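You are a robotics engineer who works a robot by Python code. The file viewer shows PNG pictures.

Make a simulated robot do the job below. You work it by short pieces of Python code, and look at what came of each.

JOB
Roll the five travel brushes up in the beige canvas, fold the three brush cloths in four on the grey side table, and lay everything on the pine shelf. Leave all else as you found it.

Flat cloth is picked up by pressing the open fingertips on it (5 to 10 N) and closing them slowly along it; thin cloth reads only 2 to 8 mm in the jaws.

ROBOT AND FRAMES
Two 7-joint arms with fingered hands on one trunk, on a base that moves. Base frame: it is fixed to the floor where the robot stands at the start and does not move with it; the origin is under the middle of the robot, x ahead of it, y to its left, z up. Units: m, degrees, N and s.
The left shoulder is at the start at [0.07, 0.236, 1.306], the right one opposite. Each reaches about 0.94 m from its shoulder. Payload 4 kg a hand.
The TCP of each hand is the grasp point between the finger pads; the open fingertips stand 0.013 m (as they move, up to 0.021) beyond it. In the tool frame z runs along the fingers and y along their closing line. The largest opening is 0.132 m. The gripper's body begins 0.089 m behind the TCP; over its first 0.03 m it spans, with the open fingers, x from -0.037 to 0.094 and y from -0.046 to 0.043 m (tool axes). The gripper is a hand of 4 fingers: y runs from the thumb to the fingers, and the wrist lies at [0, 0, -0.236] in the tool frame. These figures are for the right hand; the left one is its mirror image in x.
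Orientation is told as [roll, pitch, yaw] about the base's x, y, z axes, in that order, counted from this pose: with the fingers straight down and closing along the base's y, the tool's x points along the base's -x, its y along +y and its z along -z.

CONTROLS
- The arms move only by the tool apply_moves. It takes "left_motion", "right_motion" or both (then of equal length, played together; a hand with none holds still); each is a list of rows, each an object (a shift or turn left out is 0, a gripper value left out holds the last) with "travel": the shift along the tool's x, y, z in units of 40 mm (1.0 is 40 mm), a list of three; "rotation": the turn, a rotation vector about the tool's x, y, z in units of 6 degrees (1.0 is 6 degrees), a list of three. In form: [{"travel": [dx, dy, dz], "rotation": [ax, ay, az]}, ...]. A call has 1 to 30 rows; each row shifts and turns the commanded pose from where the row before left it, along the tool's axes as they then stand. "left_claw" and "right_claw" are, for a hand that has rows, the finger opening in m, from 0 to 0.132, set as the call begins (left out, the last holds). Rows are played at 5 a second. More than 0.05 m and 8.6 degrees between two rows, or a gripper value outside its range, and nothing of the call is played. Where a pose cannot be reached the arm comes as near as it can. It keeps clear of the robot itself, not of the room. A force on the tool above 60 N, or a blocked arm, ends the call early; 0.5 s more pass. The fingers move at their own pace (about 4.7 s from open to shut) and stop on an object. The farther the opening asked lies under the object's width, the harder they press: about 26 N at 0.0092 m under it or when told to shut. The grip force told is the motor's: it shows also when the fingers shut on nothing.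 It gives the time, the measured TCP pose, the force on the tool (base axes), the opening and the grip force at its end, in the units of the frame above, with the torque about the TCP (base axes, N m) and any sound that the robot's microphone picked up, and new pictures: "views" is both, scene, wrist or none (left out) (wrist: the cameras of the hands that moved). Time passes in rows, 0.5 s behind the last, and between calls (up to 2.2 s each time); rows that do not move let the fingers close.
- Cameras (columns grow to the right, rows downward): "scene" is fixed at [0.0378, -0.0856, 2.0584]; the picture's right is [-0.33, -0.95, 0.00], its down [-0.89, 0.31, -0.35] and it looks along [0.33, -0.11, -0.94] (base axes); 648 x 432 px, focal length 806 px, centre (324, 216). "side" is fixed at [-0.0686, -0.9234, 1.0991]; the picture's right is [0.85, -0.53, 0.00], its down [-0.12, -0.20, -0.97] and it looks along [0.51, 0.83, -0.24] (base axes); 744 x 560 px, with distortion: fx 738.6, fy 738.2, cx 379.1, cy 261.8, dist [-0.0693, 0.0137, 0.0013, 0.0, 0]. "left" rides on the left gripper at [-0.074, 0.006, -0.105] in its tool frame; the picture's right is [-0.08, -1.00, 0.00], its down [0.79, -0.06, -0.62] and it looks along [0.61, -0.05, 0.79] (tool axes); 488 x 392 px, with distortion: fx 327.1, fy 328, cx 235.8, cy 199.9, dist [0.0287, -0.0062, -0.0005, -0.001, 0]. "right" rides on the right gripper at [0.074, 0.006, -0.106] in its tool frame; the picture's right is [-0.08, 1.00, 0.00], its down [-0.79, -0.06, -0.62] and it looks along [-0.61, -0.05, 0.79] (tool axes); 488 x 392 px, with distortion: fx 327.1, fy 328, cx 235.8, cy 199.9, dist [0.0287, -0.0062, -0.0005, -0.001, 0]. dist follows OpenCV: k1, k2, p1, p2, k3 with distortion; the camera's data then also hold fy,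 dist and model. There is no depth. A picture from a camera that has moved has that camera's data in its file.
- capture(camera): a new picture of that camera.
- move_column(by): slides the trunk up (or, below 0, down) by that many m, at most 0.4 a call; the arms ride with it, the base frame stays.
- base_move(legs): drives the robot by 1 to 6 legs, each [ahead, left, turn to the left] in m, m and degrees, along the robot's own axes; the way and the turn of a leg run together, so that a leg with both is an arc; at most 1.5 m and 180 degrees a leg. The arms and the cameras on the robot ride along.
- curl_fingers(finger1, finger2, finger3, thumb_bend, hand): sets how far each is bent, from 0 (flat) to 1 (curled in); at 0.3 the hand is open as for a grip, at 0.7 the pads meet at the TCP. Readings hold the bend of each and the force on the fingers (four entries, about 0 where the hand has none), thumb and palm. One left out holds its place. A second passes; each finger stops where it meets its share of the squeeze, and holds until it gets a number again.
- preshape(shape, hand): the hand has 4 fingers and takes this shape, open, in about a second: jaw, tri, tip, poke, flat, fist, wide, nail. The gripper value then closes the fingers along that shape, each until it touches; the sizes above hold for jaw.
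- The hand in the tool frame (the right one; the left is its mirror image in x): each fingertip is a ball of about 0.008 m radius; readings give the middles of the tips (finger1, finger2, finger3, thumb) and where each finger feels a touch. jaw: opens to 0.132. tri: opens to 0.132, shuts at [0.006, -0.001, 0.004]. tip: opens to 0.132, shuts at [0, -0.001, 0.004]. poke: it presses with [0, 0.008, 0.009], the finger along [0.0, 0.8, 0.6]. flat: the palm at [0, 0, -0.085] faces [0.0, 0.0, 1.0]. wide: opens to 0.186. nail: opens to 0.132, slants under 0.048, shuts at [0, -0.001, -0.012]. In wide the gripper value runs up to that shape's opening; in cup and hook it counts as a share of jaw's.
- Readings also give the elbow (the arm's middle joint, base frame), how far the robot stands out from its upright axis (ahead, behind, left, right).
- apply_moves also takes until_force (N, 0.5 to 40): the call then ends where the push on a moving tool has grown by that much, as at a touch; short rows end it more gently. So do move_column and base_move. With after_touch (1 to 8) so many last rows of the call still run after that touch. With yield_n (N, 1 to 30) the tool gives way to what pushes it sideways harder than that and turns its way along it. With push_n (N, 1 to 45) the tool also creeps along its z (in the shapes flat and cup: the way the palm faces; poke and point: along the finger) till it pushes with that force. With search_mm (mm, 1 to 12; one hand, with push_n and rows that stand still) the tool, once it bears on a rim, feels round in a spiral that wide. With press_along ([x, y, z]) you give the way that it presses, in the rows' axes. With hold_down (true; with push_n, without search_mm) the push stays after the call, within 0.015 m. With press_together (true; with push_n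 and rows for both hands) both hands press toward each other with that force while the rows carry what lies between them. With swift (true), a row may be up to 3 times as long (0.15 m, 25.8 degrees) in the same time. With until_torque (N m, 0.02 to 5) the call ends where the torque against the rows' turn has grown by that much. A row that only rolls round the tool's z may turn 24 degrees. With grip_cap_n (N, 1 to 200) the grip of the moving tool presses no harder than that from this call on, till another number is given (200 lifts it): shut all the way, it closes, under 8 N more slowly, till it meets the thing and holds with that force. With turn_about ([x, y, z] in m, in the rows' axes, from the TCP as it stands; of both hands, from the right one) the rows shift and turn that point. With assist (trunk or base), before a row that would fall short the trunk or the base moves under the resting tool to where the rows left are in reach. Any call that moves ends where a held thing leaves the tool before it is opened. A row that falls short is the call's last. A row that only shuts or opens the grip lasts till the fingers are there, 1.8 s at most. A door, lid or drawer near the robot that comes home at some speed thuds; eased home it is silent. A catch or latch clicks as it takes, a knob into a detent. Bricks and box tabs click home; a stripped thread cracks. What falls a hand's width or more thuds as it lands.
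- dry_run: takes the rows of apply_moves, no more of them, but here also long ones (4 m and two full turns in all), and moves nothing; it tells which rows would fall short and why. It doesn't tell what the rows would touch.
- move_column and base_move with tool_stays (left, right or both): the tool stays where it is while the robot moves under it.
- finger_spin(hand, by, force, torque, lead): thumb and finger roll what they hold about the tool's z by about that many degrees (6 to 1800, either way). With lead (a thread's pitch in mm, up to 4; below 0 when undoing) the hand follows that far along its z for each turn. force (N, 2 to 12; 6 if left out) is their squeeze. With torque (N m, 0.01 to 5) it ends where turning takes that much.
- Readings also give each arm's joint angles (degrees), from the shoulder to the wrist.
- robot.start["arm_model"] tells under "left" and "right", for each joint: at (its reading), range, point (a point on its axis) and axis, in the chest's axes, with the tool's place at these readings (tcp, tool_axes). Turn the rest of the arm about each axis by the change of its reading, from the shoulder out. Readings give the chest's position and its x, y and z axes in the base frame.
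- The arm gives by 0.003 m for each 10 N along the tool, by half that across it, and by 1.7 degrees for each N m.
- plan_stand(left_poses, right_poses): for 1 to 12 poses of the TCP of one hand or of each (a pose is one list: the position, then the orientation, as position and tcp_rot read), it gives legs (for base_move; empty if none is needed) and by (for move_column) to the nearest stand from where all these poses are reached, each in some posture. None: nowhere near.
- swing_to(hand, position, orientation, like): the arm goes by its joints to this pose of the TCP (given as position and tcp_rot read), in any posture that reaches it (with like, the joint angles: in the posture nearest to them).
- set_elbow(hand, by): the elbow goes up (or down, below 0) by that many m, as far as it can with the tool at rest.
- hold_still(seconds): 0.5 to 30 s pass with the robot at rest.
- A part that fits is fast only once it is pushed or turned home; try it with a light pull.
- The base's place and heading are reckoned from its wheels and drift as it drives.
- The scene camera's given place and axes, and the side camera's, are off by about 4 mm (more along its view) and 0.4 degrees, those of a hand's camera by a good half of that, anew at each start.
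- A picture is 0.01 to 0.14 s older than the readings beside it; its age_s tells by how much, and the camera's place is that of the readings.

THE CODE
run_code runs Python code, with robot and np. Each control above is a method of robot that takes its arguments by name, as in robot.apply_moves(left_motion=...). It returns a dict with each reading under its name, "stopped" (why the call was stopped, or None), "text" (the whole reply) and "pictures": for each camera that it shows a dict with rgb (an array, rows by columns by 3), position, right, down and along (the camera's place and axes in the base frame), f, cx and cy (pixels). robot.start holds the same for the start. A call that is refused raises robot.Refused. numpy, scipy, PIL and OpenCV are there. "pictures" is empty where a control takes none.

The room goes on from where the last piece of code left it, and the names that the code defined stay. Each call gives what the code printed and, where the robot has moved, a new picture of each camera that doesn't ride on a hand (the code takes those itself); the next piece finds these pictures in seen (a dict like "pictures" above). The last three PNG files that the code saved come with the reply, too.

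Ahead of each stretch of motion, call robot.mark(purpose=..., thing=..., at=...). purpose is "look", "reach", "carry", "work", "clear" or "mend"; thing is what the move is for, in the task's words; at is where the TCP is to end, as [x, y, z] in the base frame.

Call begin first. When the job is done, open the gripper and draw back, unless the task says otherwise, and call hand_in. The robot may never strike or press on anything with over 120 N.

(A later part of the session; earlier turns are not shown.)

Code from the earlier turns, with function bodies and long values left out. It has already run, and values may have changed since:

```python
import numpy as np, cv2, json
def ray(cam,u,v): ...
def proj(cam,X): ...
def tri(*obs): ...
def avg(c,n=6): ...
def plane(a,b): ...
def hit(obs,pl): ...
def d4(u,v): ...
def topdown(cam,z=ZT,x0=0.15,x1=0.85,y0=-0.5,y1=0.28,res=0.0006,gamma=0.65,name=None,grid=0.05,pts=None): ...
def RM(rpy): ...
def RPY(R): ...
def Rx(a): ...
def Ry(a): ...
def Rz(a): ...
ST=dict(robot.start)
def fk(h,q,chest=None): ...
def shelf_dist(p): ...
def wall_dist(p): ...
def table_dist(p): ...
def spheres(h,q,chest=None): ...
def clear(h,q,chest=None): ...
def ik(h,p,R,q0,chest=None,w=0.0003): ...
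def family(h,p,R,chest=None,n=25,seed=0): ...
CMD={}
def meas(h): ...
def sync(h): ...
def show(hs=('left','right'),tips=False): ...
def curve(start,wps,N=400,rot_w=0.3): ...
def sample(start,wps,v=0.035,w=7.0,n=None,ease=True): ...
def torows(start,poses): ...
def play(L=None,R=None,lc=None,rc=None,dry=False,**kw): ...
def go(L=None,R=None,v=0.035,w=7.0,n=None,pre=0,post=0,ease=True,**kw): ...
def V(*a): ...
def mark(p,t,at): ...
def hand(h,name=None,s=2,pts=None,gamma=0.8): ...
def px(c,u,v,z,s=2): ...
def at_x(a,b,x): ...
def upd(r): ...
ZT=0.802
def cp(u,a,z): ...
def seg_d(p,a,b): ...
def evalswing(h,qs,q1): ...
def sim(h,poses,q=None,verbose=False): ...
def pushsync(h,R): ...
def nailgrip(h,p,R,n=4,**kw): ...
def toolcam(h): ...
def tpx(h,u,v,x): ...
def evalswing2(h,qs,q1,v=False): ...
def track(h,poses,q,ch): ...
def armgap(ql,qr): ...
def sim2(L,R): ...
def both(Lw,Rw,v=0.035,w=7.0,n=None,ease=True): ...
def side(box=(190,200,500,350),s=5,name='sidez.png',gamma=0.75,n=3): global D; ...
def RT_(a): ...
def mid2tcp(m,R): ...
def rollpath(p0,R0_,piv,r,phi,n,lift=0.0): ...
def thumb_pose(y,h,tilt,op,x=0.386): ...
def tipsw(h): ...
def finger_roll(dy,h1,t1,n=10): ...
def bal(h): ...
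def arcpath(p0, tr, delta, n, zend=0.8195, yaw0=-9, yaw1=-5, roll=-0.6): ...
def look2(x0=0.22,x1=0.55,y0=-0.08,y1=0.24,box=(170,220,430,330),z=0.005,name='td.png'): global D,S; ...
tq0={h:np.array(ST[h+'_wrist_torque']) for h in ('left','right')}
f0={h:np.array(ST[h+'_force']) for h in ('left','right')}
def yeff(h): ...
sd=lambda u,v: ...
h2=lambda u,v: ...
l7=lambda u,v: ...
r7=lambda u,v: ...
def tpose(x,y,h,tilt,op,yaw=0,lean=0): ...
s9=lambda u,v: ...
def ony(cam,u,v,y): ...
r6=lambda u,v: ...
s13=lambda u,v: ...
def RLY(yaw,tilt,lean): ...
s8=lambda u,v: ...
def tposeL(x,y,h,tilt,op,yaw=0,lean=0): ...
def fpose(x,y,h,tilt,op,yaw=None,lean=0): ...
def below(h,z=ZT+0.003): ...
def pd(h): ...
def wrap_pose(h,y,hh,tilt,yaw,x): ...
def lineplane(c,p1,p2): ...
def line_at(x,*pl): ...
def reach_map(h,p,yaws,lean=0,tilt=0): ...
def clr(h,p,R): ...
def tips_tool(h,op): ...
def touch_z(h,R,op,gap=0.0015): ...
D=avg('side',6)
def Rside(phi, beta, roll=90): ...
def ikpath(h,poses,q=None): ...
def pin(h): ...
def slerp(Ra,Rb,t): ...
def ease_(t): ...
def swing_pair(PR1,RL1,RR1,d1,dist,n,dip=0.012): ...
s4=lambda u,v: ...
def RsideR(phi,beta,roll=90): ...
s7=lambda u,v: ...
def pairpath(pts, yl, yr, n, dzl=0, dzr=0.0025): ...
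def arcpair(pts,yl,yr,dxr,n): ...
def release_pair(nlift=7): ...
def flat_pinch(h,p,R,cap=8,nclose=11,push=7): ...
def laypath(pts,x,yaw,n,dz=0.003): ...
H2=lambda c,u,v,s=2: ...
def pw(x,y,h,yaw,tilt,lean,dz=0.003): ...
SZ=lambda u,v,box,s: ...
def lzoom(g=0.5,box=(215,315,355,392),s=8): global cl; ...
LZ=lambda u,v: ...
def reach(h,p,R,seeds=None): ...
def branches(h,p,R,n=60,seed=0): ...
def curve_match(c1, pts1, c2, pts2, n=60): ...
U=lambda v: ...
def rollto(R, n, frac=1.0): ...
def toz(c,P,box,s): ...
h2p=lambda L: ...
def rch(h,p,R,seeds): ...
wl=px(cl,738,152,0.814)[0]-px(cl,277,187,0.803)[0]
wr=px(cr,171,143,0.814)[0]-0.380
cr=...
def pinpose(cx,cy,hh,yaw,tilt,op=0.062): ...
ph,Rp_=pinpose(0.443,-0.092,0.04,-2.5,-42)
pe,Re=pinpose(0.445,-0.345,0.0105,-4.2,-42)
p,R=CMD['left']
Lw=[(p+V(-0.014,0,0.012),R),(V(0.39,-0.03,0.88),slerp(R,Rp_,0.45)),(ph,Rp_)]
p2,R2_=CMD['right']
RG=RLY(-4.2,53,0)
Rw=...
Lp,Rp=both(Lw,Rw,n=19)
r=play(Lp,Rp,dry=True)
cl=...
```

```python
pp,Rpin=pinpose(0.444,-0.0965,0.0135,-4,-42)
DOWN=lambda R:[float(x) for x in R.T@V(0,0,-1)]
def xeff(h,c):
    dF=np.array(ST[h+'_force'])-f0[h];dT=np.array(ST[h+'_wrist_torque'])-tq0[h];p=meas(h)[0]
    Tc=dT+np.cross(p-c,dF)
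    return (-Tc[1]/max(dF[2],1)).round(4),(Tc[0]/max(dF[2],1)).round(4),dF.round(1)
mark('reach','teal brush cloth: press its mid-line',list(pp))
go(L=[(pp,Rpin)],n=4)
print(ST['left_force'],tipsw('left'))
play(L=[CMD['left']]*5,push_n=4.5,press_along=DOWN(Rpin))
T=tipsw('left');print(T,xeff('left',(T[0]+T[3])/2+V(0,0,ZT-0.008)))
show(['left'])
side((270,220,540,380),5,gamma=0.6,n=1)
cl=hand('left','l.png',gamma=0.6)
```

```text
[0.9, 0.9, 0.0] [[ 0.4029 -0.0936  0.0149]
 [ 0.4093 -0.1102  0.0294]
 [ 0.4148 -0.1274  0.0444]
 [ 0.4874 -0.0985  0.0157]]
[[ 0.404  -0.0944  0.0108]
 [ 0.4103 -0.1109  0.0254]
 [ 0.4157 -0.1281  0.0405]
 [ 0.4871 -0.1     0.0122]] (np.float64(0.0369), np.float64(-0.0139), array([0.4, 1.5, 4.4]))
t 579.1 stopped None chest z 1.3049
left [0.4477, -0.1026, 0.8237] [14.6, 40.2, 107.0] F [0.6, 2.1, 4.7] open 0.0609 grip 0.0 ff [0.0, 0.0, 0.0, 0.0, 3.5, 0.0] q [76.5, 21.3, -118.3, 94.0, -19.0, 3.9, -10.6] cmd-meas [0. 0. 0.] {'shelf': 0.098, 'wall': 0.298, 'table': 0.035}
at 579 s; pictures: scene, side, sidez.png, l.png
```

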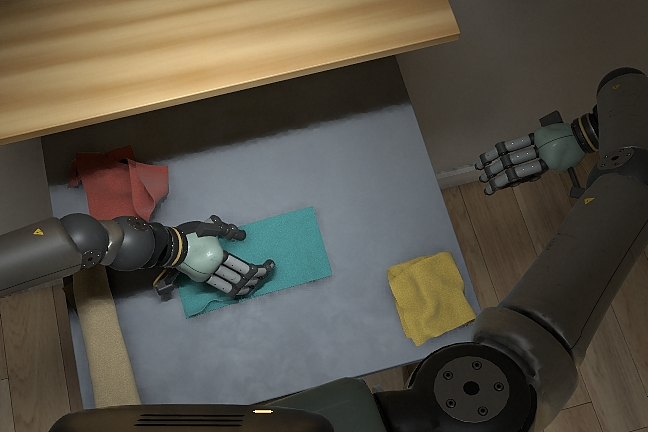

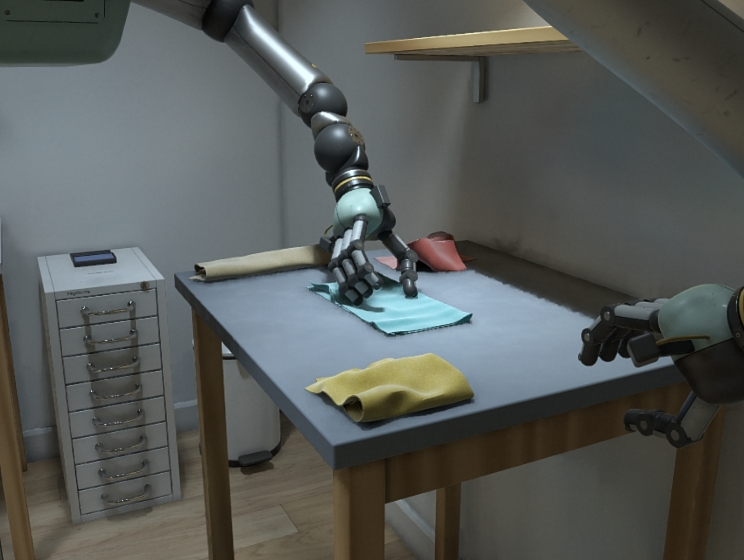

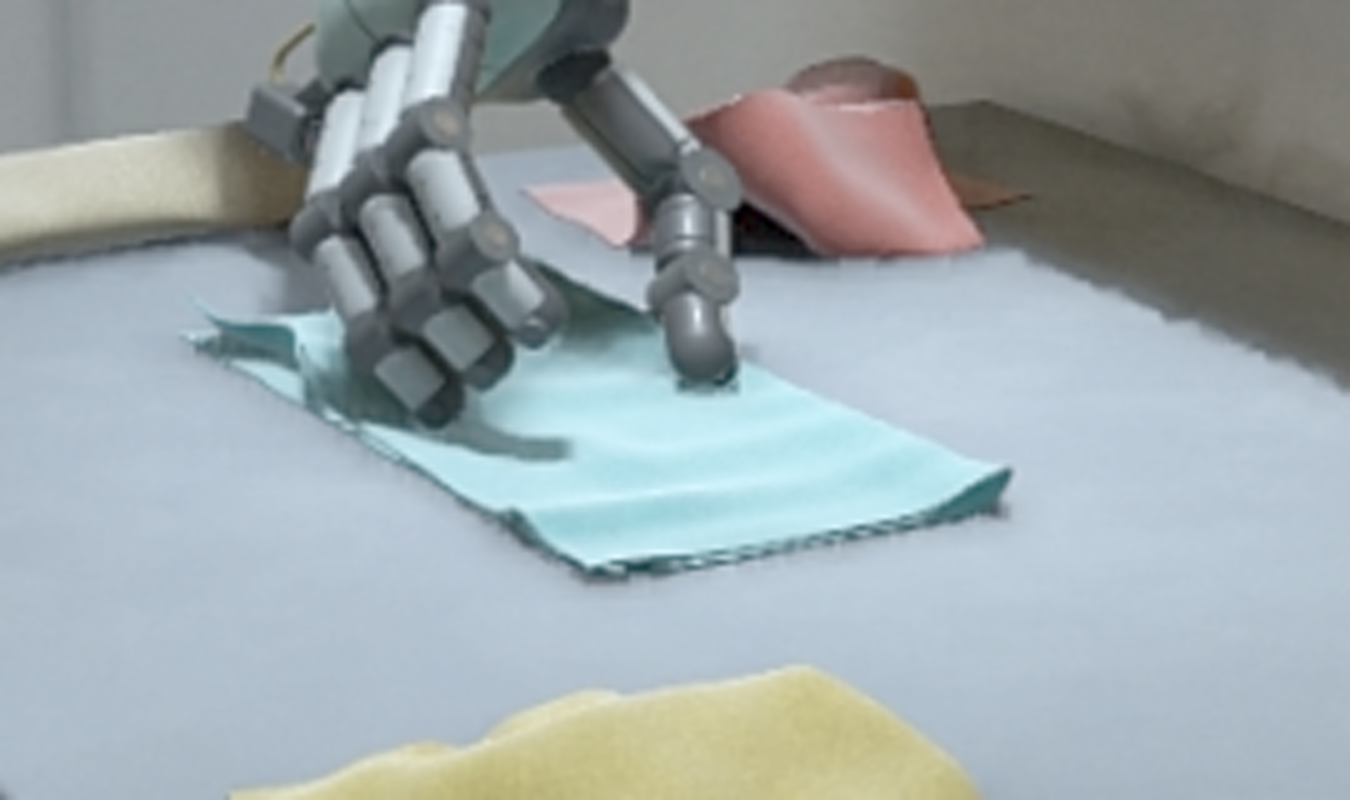

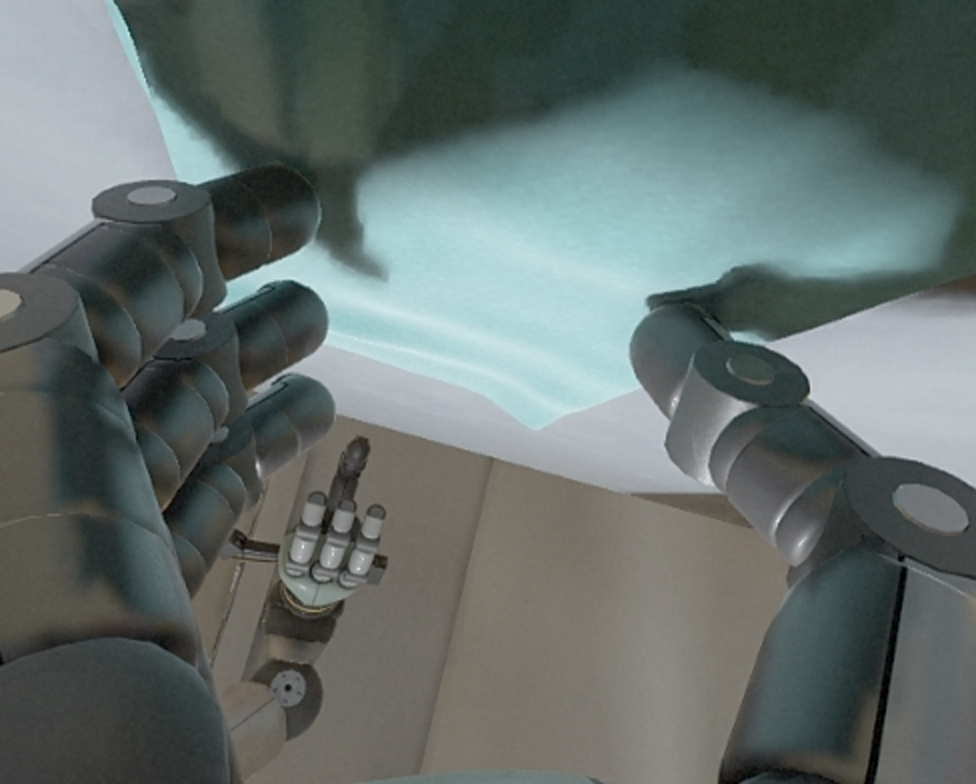

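```python
T=tipsw('left');cxy=(T[0]+T[3])/2+V(0,0,ZT)
p=meas('left')[0];Q_=Ry(-1.4);Rpin2=Q_@Rpin;p=cxy+Q_@(p-cxy)
CMD['left']=(meas('left')[0],Rpin)
mark('work','teal brush cloth: slide its end over the table edge',list(p+V(0,-0.25,0)))
W=[(p,Rpin2)]*2+[(p+V(0,-d,0),Rpin2) for d in (0.004,0.012,0.024,0.038)]
play(L=W,push_n=4.5,press_along=DOWN(Rpin))
T=tipsw('left');print(T,xeff('left',(T[0]+T[3])/2+V(0,0,ZT-0.008)))
show(['left'])
sc=avg('scene',2);topdown(sc,0.804,0.33,0.58,-0.32,0.06,0.00035,name='td.png',grid=0.02,pts=below('left'))
side((290,220,560,380),5,gamma=0.6,n=1)
```

```text
[[ 0.4022 -0.1338  0.0092]
 [ 0.4097 -0.1491  0.0243]
 [ 0.4149 -0.1664  0.0394]
 [ 0.4874 -0.1383  0.0113]] (np.float64(-0.0325), np.float64(-0.0165), array([0.5, 0.9, 4. ]))
t 580.8 stopped None chest z 1.3048
left [0.4472, -0.1408, 0.8233] [13.2, 40.3, 106.1] F [0.7, 1.5, 4.3] open 0.0618 grip 0.0 ff [2.0, 0.0, 0.1, 0.0, 0.4, 0.0] q [75.3, 16.2, -116.6, 91.2, -20.1, 1.6, -9.3] cmd-meas [0. 0. 0.] {'shelf': 0.097, 'wall': 0.298, 'table': 0.035}
at 581 s; pictures: scene, side, td.png, sidez.png
```

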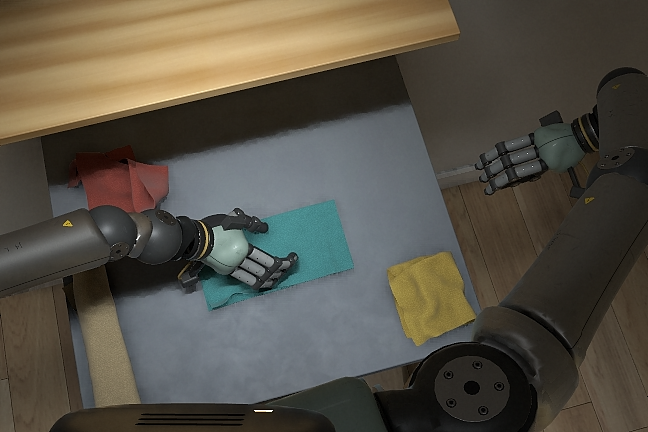

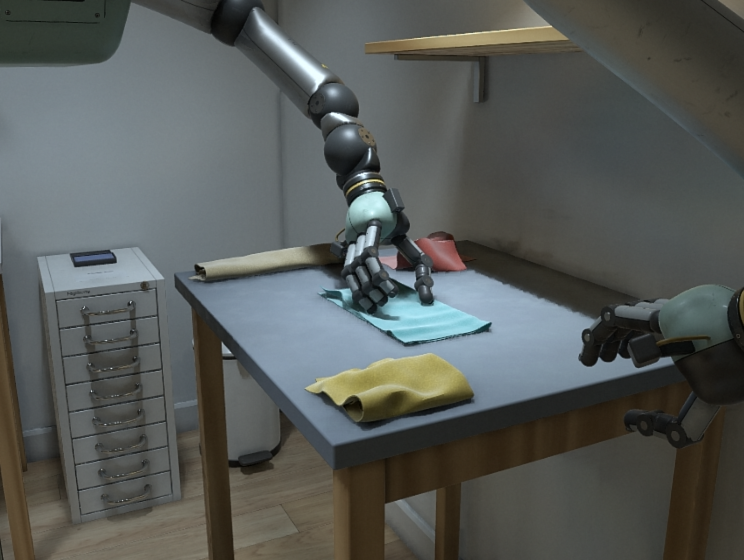

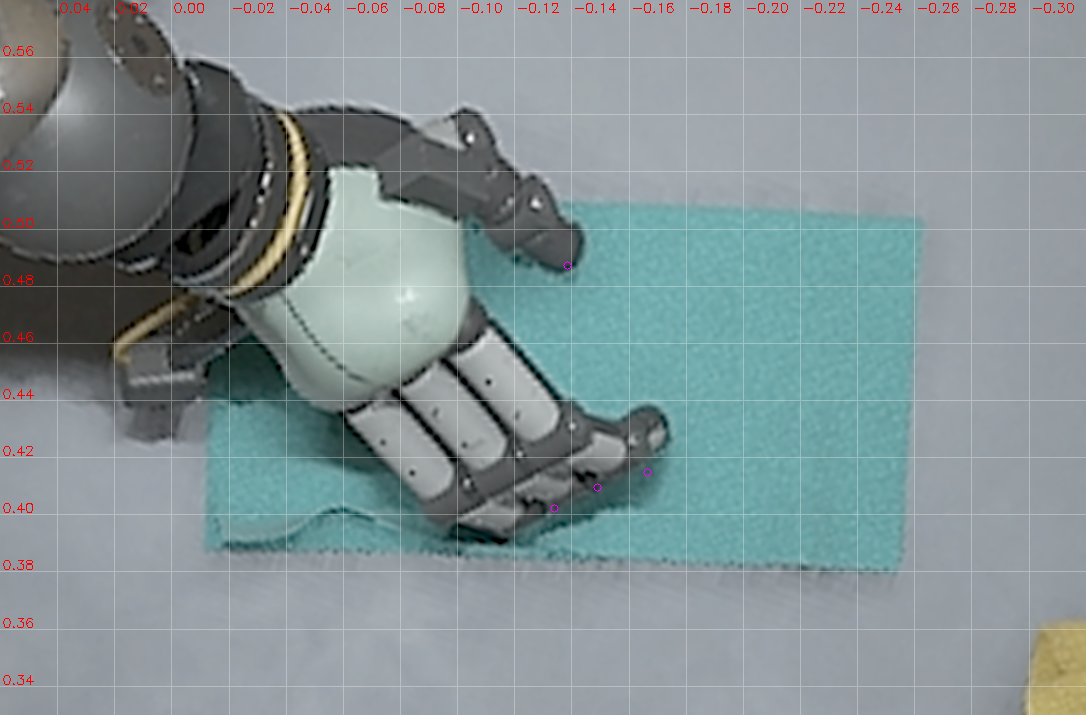

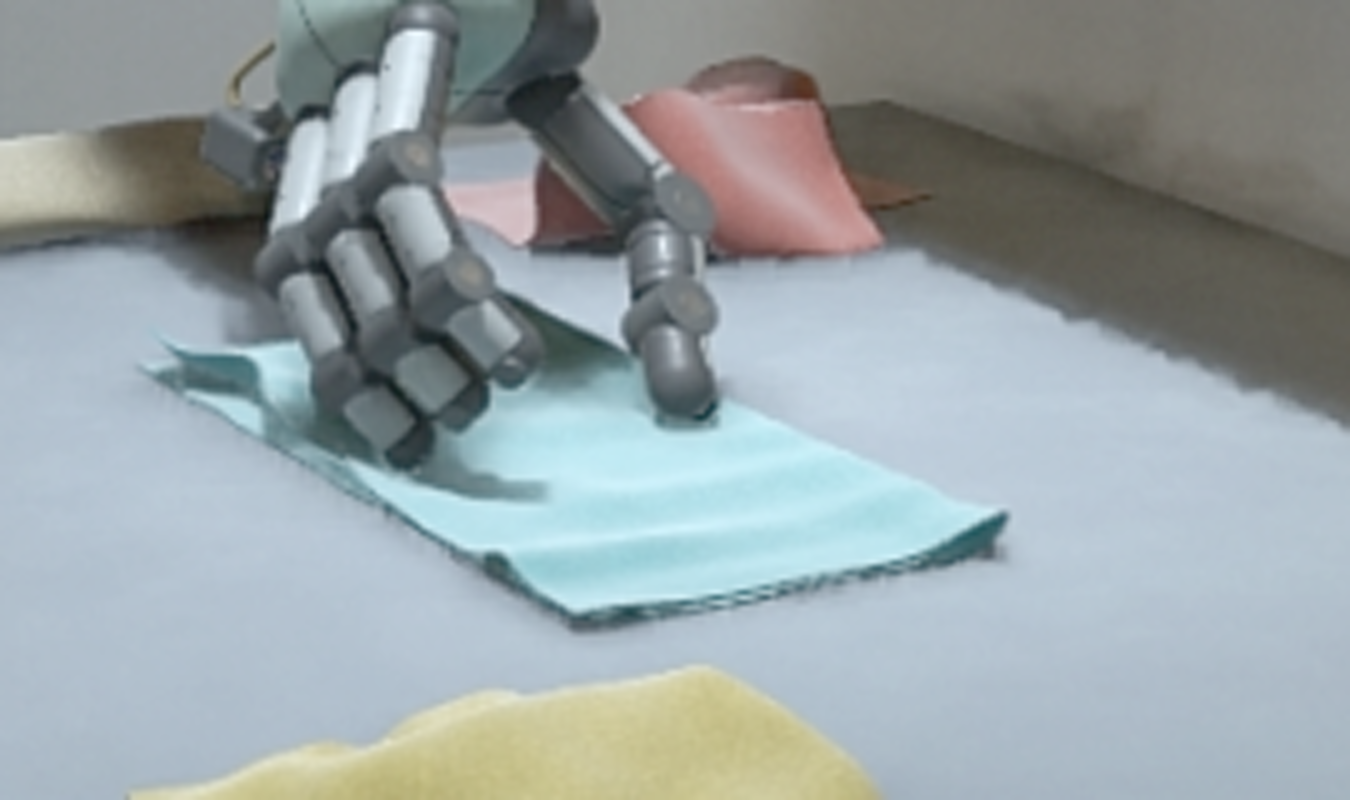

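```python
p=meas('left')[0];CMD['left']=(p,Rpin2);Rpin3=Ry(0.3)@Rpin2
W=[(p+V(0.002*ease_(i/11),-0.213*(0.5*ease_(i/11)+0.5*i/11),0),Rpin3) for i in range(1,12)]
r=play(L=W,dry=True)
play(L=W+[W[-1]],push_n=4.5,press_along=DOWN(Rpin))
T=tipsw('left');print(T,xeff('left',(T[0]+T[3])/2+V(0,0,ZT-0.008)))
show()
sc=avg('scene',2);topdown(sc,0.804,0.33,0.58,-0.55,-0.18,0.00035,name='td.png',grid=0.02,pts=below('left'))
side((400,250,700,450),4,gamma=0.6,n=1)
cr=hand('right','r.png',gamma=0.7)
```

```text
every row is in reach
left fingertips at the last pose, as now bent (base frame): [[0.405, -0.346, 0.81], [0.411, -0.362, 0.826], [0.417, -0.378, 0.841], [0.489, -0.351, 0.812]]
[[ 0.4067 -0.3462  0.0091]
 [ 0.4123 -0.362   0.0246]
 [ 0.4175 -0.3793  0.0396]
 [ 0.49   -0.3513  0.0114]] (np.float64(-0.04), np.float64(0.0052), array([0.3, 1. , 4. ]))
t 583.4 stopped None chest z 1.3048
left [0.4498, -0.3537, 0.8235] [13.3, 40.2, 106.1] F [0.5, 1.6, 4.3] open 0.0618 grip 0.1 ff [2.0, 0.1, 0.0, 0.0, 0.2, 0.0] q [68.4, -18.1, -111.3, 53.1, -27.1, 7.3, -5.8] cmd-meas [0. 0. 0.] {'shelf': 0.088, 'wall': 0.279, 'table': 0.035}
right [0.4348, -0.5205, 0.8395] [53.2, 0.0, -4.0] F [0.5, 0.3, -0.2] open 0.0447 grip 0.2 ff [0.0, 0.0, 0.0, 0.0, 0.0, 0.0] q [68.1, 60.2, -124.0, 39.0, -44.2, 82.7, -1.9] cmd-meas [0.2 0.5 0.5] {'shelf': 0.202, 'wall': 0.28, 'table': 0.152}
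at 584 s; pictures: scene, side, td.png, sidez.png, r.png
```

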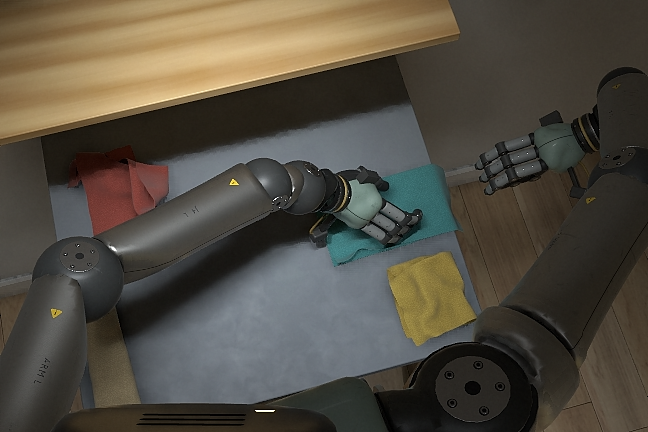

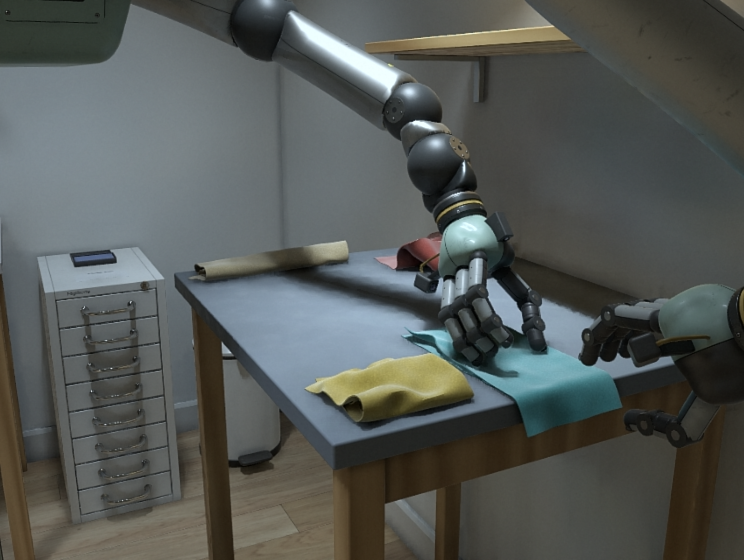

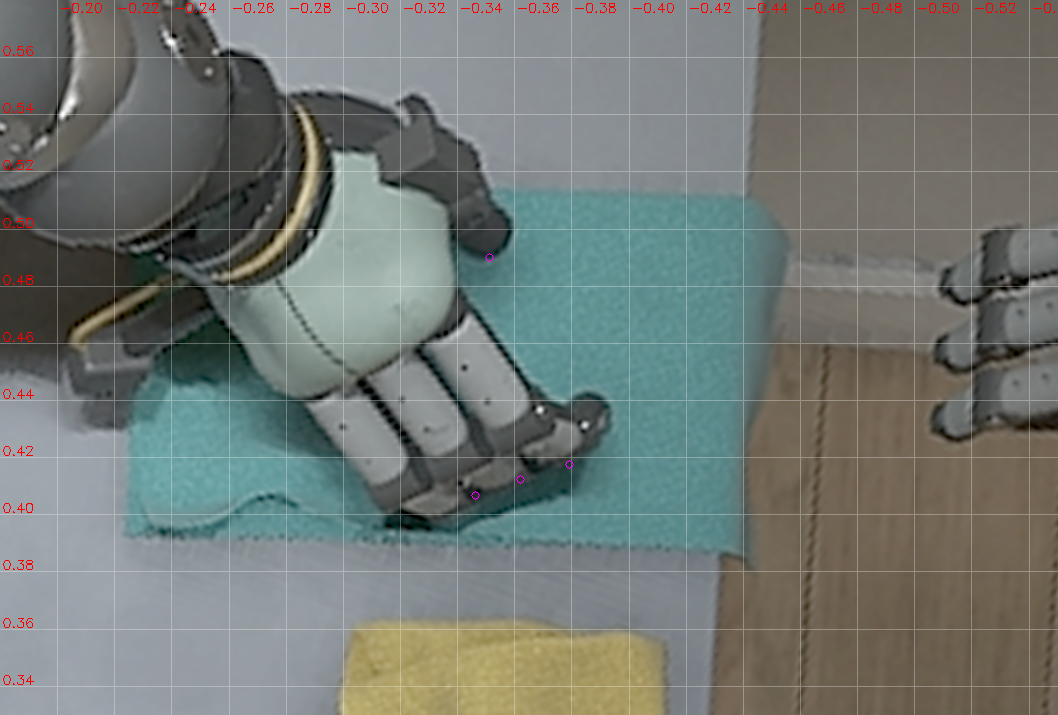

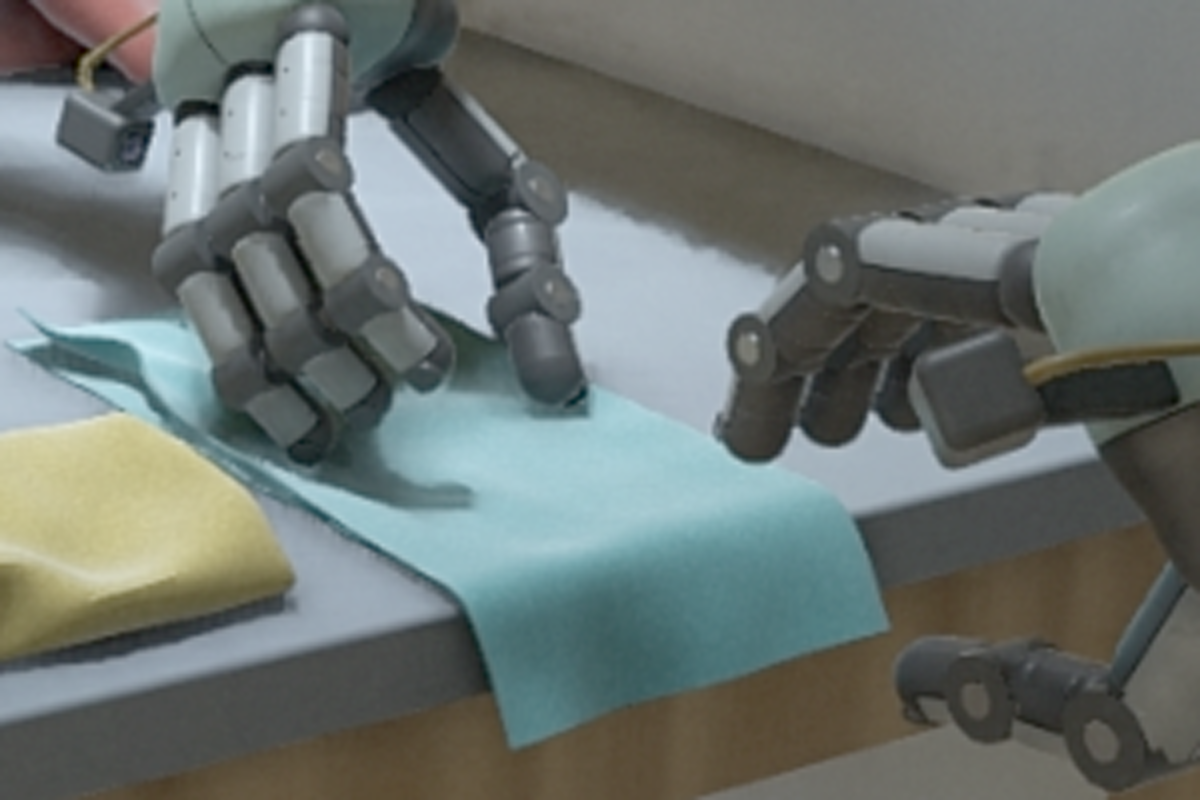

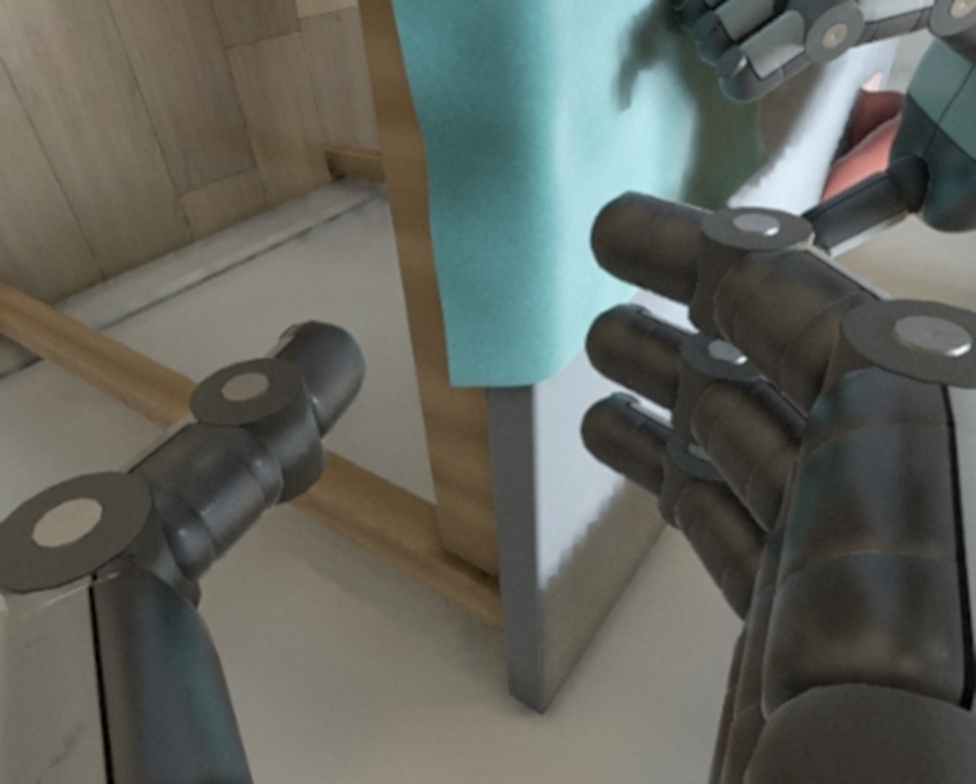

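```python
bs=(400,250)
print('far corner',tri((D,*SZ(888,628,bs,4)),H2(cr,451,386)))
print('near corner',tri((D,*SZ(515,748,bs,4)),(sc,*proj(sc,np.array([[0.38,-0.444,0.804]]))[0])))
for uv in ((533,390),(540,600),(543,712)): print('edge top',px(cr,*uv,ZT))
for u,v in ((487,390),(510,692)):
    o,d=ray(cr,(u+.5)/2-.5,(v+.5)/2-.5);print('edge bottom',[(o+d*(y-o[1])/d[1]).round(4) for y in (-0.44,-0.457)])
print(tipsw('right'))
```

```text
far corner (array([ 0.5062, -0.4653,  0.7787]), [0.0004, 0.0004])
near corner (array([ 0.3892, -0.4534,  0.7717]), [0.0004, 0.0004])
edge top [ 0.5121 -0.4468  0.802 ]
edge top [ 0.642  -0.4544  0.802 ]
edge top [ 0.7521 -0.4618  0.802 ]
edge bottom [array([ 0.5287, -0.44  ,  0.7742]), array([ 0.5098, -0.457 ,  0.7888])]
edge bottom [array([ 0.82  , -0.44  ,  0.7571]), array([ 0.7693, -0.457 ,  0.7736])]
[[ 0.4134 -0.4962  0.0589]
 [ 0.436  -0.4977  0.059 ]
 [ 0.4591 -0.4996  0.0578]
 [ 0.4336 -0.5369  0.0096]]
at 584 s; pictures: none, as the robot has not moved
```

```python
YE=-0.4415
def thumb_at(dy,dz,R,x=0.446,op=0.045):
    t=V(0,-(op/2+0.0097),0.0037);return (V(x,YE+dy,ZT+dz)-R@t,R)
p=meas('left')[0];CMD['left']=(p,Rpin3)
Rp=sample(CMD['right'],[thumb_at(-0.06,-0.028,RG,0.442),thumb_at(-0.034,-0.036,RG),thumb_at(-0.015,-0.033,RG)],n=8)
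Lp=[(p+V(0.0008*ease_(min(i/4,1)),0.013*ease_(min(i/4,1)),0),Rpin3) for i in range(1,9)]
sim2(Lp,Rp)
r=play(Lp,Rp,dry=True)
mark('reach','teal brush cloth: overhanging end',list(Rp[-1][0]))
if 'every row is in reach' in r['text']:
    play(Lp,Rp)
    show();print(tipsw('right'))
    side((460,290,700,470),5,gamma=0.6,n=1)
    cr=hand('right','r.png',gamma=0.7)
```

```text
gap 0.168 shelf 0.086 table 0.034 err 0.0 [  69.  -16. -111.   55.  -27.    8.   -6.] [  58.   61. -104.   50.  -46.   66.    1.]
every row is in reach
left fingertips at the last pose, as now bent (base frame): [[0.407, -0.332, 0.809], [0.412, -0.348, 0.825], [0.418, -0.365, 0.84], [0.49, -0.337, 0.811]]
right fingertips at the last pose, as now bent (base frame): [[0.426, -0.415, 0.818], [0.449, -0.417, 0.818], [0.472, -0.419, 0.818], [0.446, -0.456, 0.769]]
t 586.1 stopped None chest z 1.3049
left [0.4502, -0.3418, 0.8232] [13.2, 40.5, 106.0] F [0.6, 0.0, 4.9] open 0.0618 grip 0.1 ff [0.1, 0.0, 0.0, 0.0, 3.0, 0.0] q [68.6, -15.7, -111.0, 56.3, -26.7, 6.3, -6.1] cmd-meas [0.4 1.1 0.3] {'shelf': 0.089, 'wall': 0.28, 'table': 0.034}
right [0.4476, -0.4403, 0.7961] [53.2, 0.0, -4.1] F [0.2, 0.0, 0.0] open 0.0447 grip 0.1 ff [0.0, 0.0, 0.1, 0.1, 0.0, 0.0] q [58.0, 61.4, -103.2, 50.9, -46.6, 65.2, 0.7] cmd-meas [-0.4  0.2  0.8] {'shelf': 0.183, 'wall': 0.275, 'table': 0.061}
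[[ 0.4263 -0.4159  0.0155]
 [ 0.4488 -0.4175  0.0156]
 [ 0.472  -0.4194  0.0144]
 [ 0.4463 -0.4567 -0.0338]]
at 586 s; pictures: scene, side, sidez.png, r.png
```

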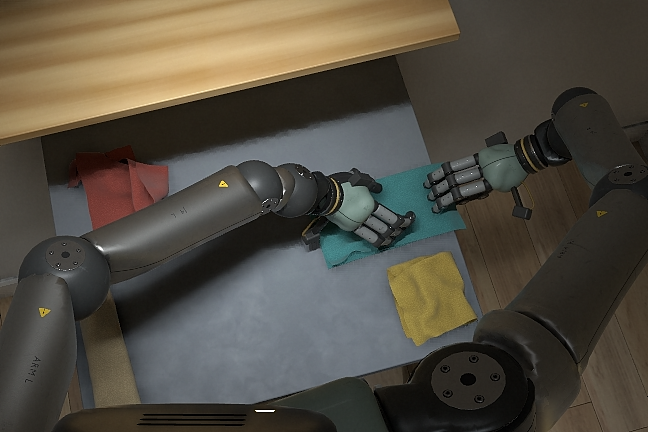

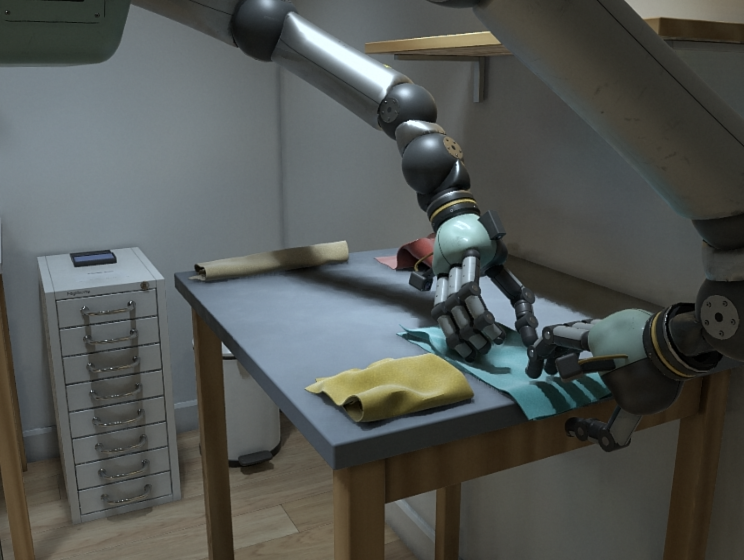

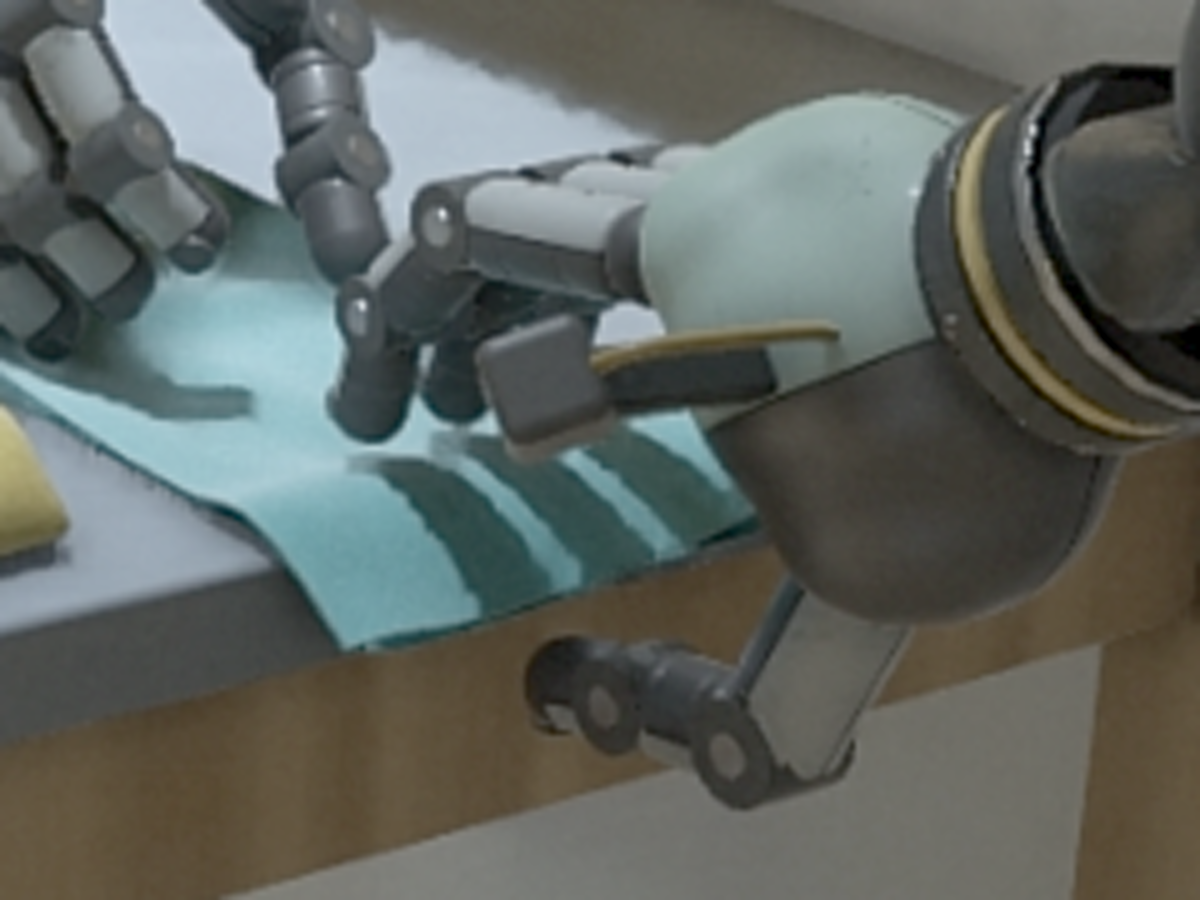

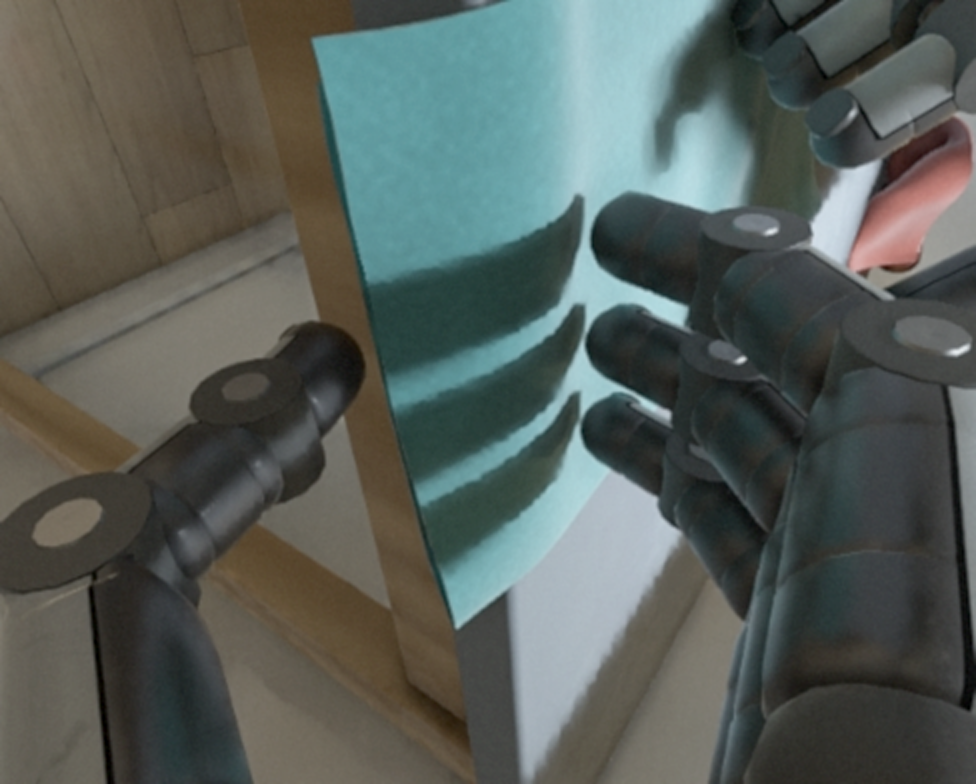

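```python
play(R=sample(CMD['right'],[thumb_at(-0.0145,-0.018,RG),thumb_at(-0.0135,-0.002,RG)],n=4))
show(['right']);print(tipsw('right'))
side((460,290,700,470),5,gamma=0.6,n=1)
cr=hand('right','r.png',gamma=0.7)
```

```text
t 587.3 stopped None chest z 1.3049
right [0.4476, -0.4389, 0.8274] [53.2, 0.0, -4.1] F [0.1, 0.2, -0.3] open 0.0447 grip 0.1 ff [0.1, 0.1, 0.0, 0.0, 0.0, 0.0] q [61.4, 65.9, -101.9, 57.8, -50.1, 62.1, 1.1] cmd-meas [-0.4  0.3  0.5] {'shelf': 0.176, 'wall': 0.276, 'table': 0.08}
[[ 0.4263 -0.4145  0.0468]
 [ 0.4488 -0.4161  0.0469]
 [ 0.472  -0.418   0.0457]
 [ 0.4463 -0.4553 -0.0025]]
at 587 s; pictures: scene, side, sidez.png, r.png
```

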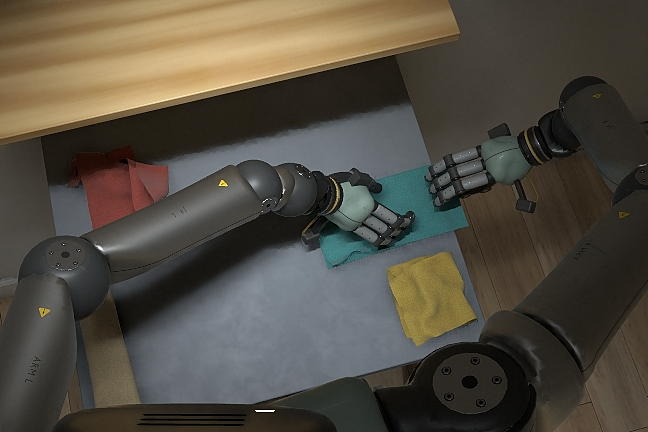

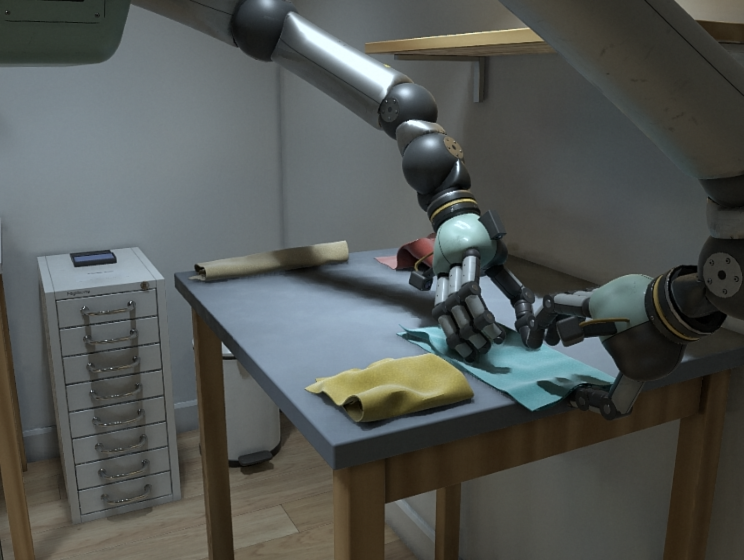

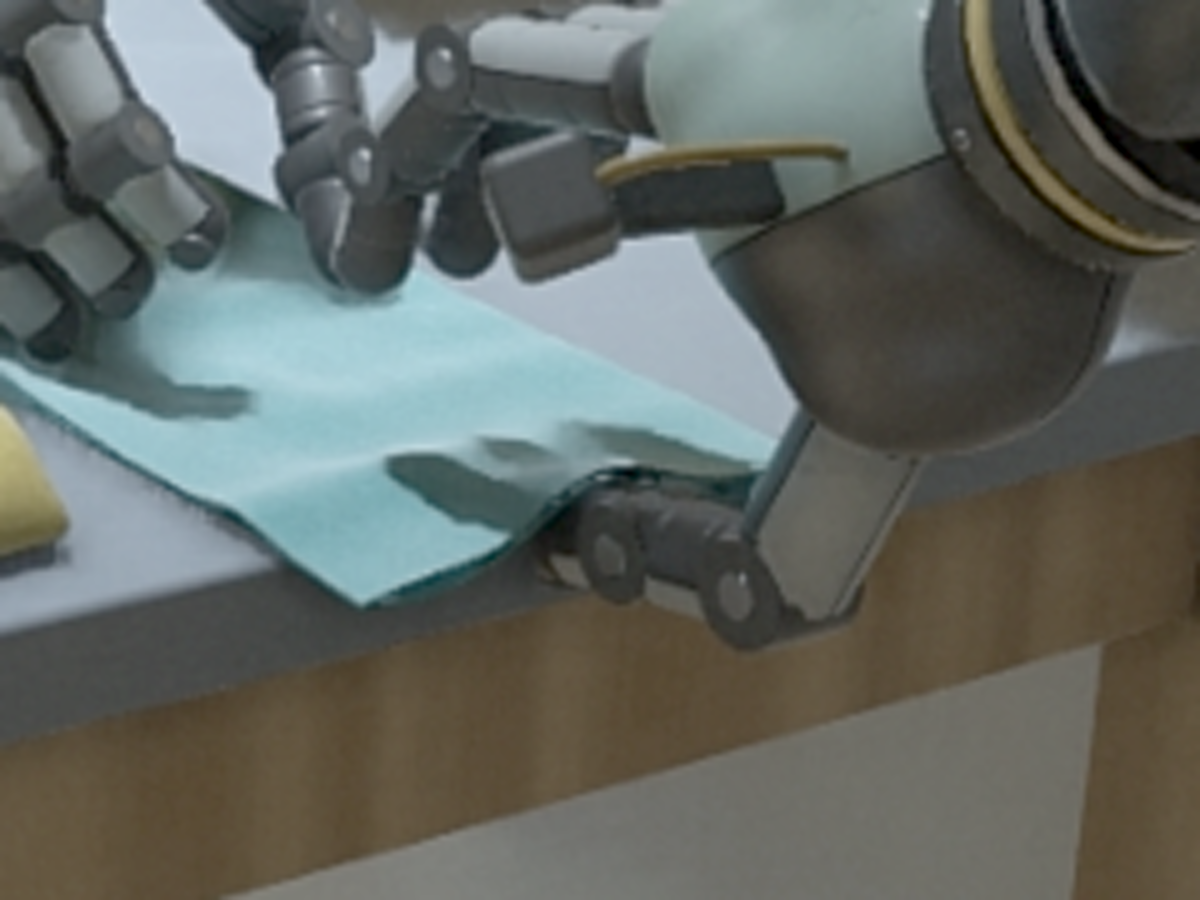

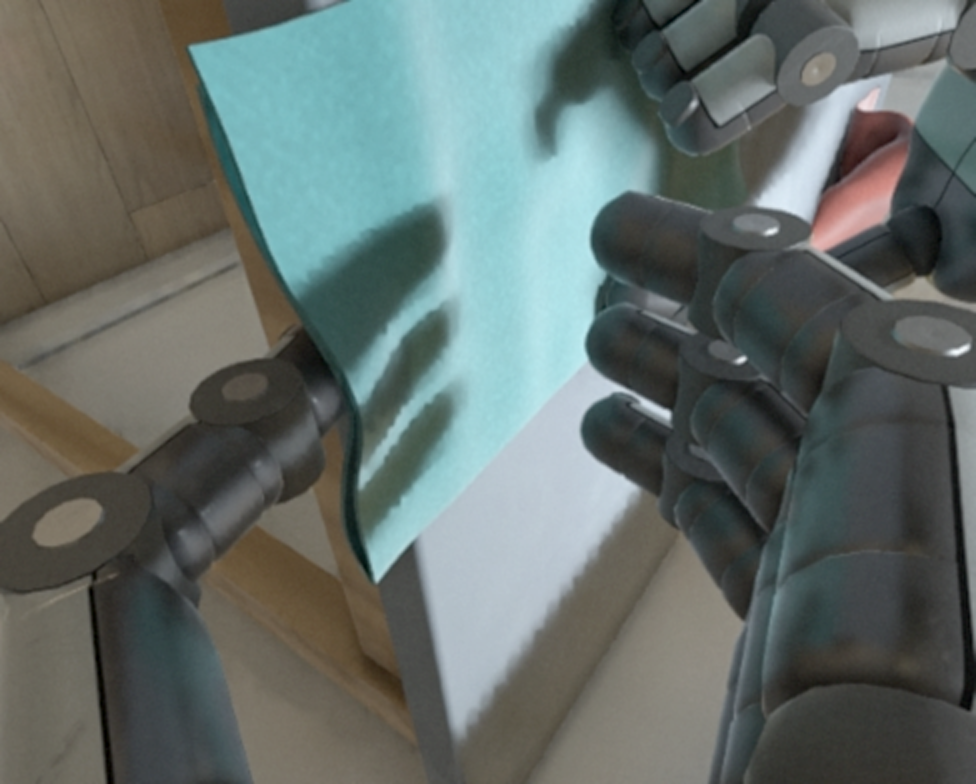

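```python
p,R=CMD['right']
W=[(p+V(0,-0.008,-0.003)*min(i/7,1),R) for i in range(1,12)]
play(R=W,rc=0,grip_cap_n=8)
show(tips=True);print(pd('right'),pin('right'),tipsw('left'))
side((430,270,670,450),5,gamma=0.6,n=1)
cr=hand('right','r.png',gamma=0.7)
sc=avg('scene',2);topdown(sc,0.804,0.33,0.58,-0.55,-0.18,0.00035,name='td.png',grid=0.02,pts=below('left'))
```

```text
t 590.0 stopped None chest z 1.3049
left [0.4504, -0.3413, 0.8233] [13.4, 40.4, 106.1] F [1.1, 0.1, 5.2] open 0.0615 grip 0.1 ff [1.3, 0.0, 0.1, 0.0, 1.7, 0.1] q [68.7, -15.7, -111.0, 56.2, -26.9, 6.5, -6.0] cmd-meas [0.2 0.6 0.2] {'shelf': 0.088, 'wall': 0.279, 'table': 0.034}
   tips [[-0.0232, 0.0394, 0.0053], [0.0001, 0.0382, 0.005], [0.0236, 0.038, 0.0051], [0.0002, -0.0413, 0.004]] bend [0.51, 0.51, 0.52, 0.51]
right [0.4472, -0.4467, 0.8252] [53.2, 0.0, -4.1] F [0.0, 0.7, 0.2] open 0.0 grip 7.7 ff [0.1, 0.0, 0.1, 0.0, 0.1, 0.0] q [62.1, 64.8, -103.9, 55.1, -50.3, 64.2, -0.1] cmd-meas [ 0.   0.1 -0.3] {'shelf': 0.178, 'wall': 0.274, 'table': 0.084}
   tips [[0.023, 0.0018, 0.0055], [-0.0004, 0.0082, 0.0069], [-0.0233, 0.0001, 0.0048], [-0.0005, -0.0111, 0.0037]] bend [0.72, 0.69, 0.73, 0.7]
0.0193 [ 0.44739271 -0.44403485  0.82173688] [[ 0.4068 -0.3328  0.0093]
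 [ 0.4129 -0.3495  0.0244]
 [ 0.418  -0.3668  0.0395]
 [ 0.4906 -0.3389  0.0112]]
at 591 s; pictures: scene, side, sidez.png, r.png, td.png
```

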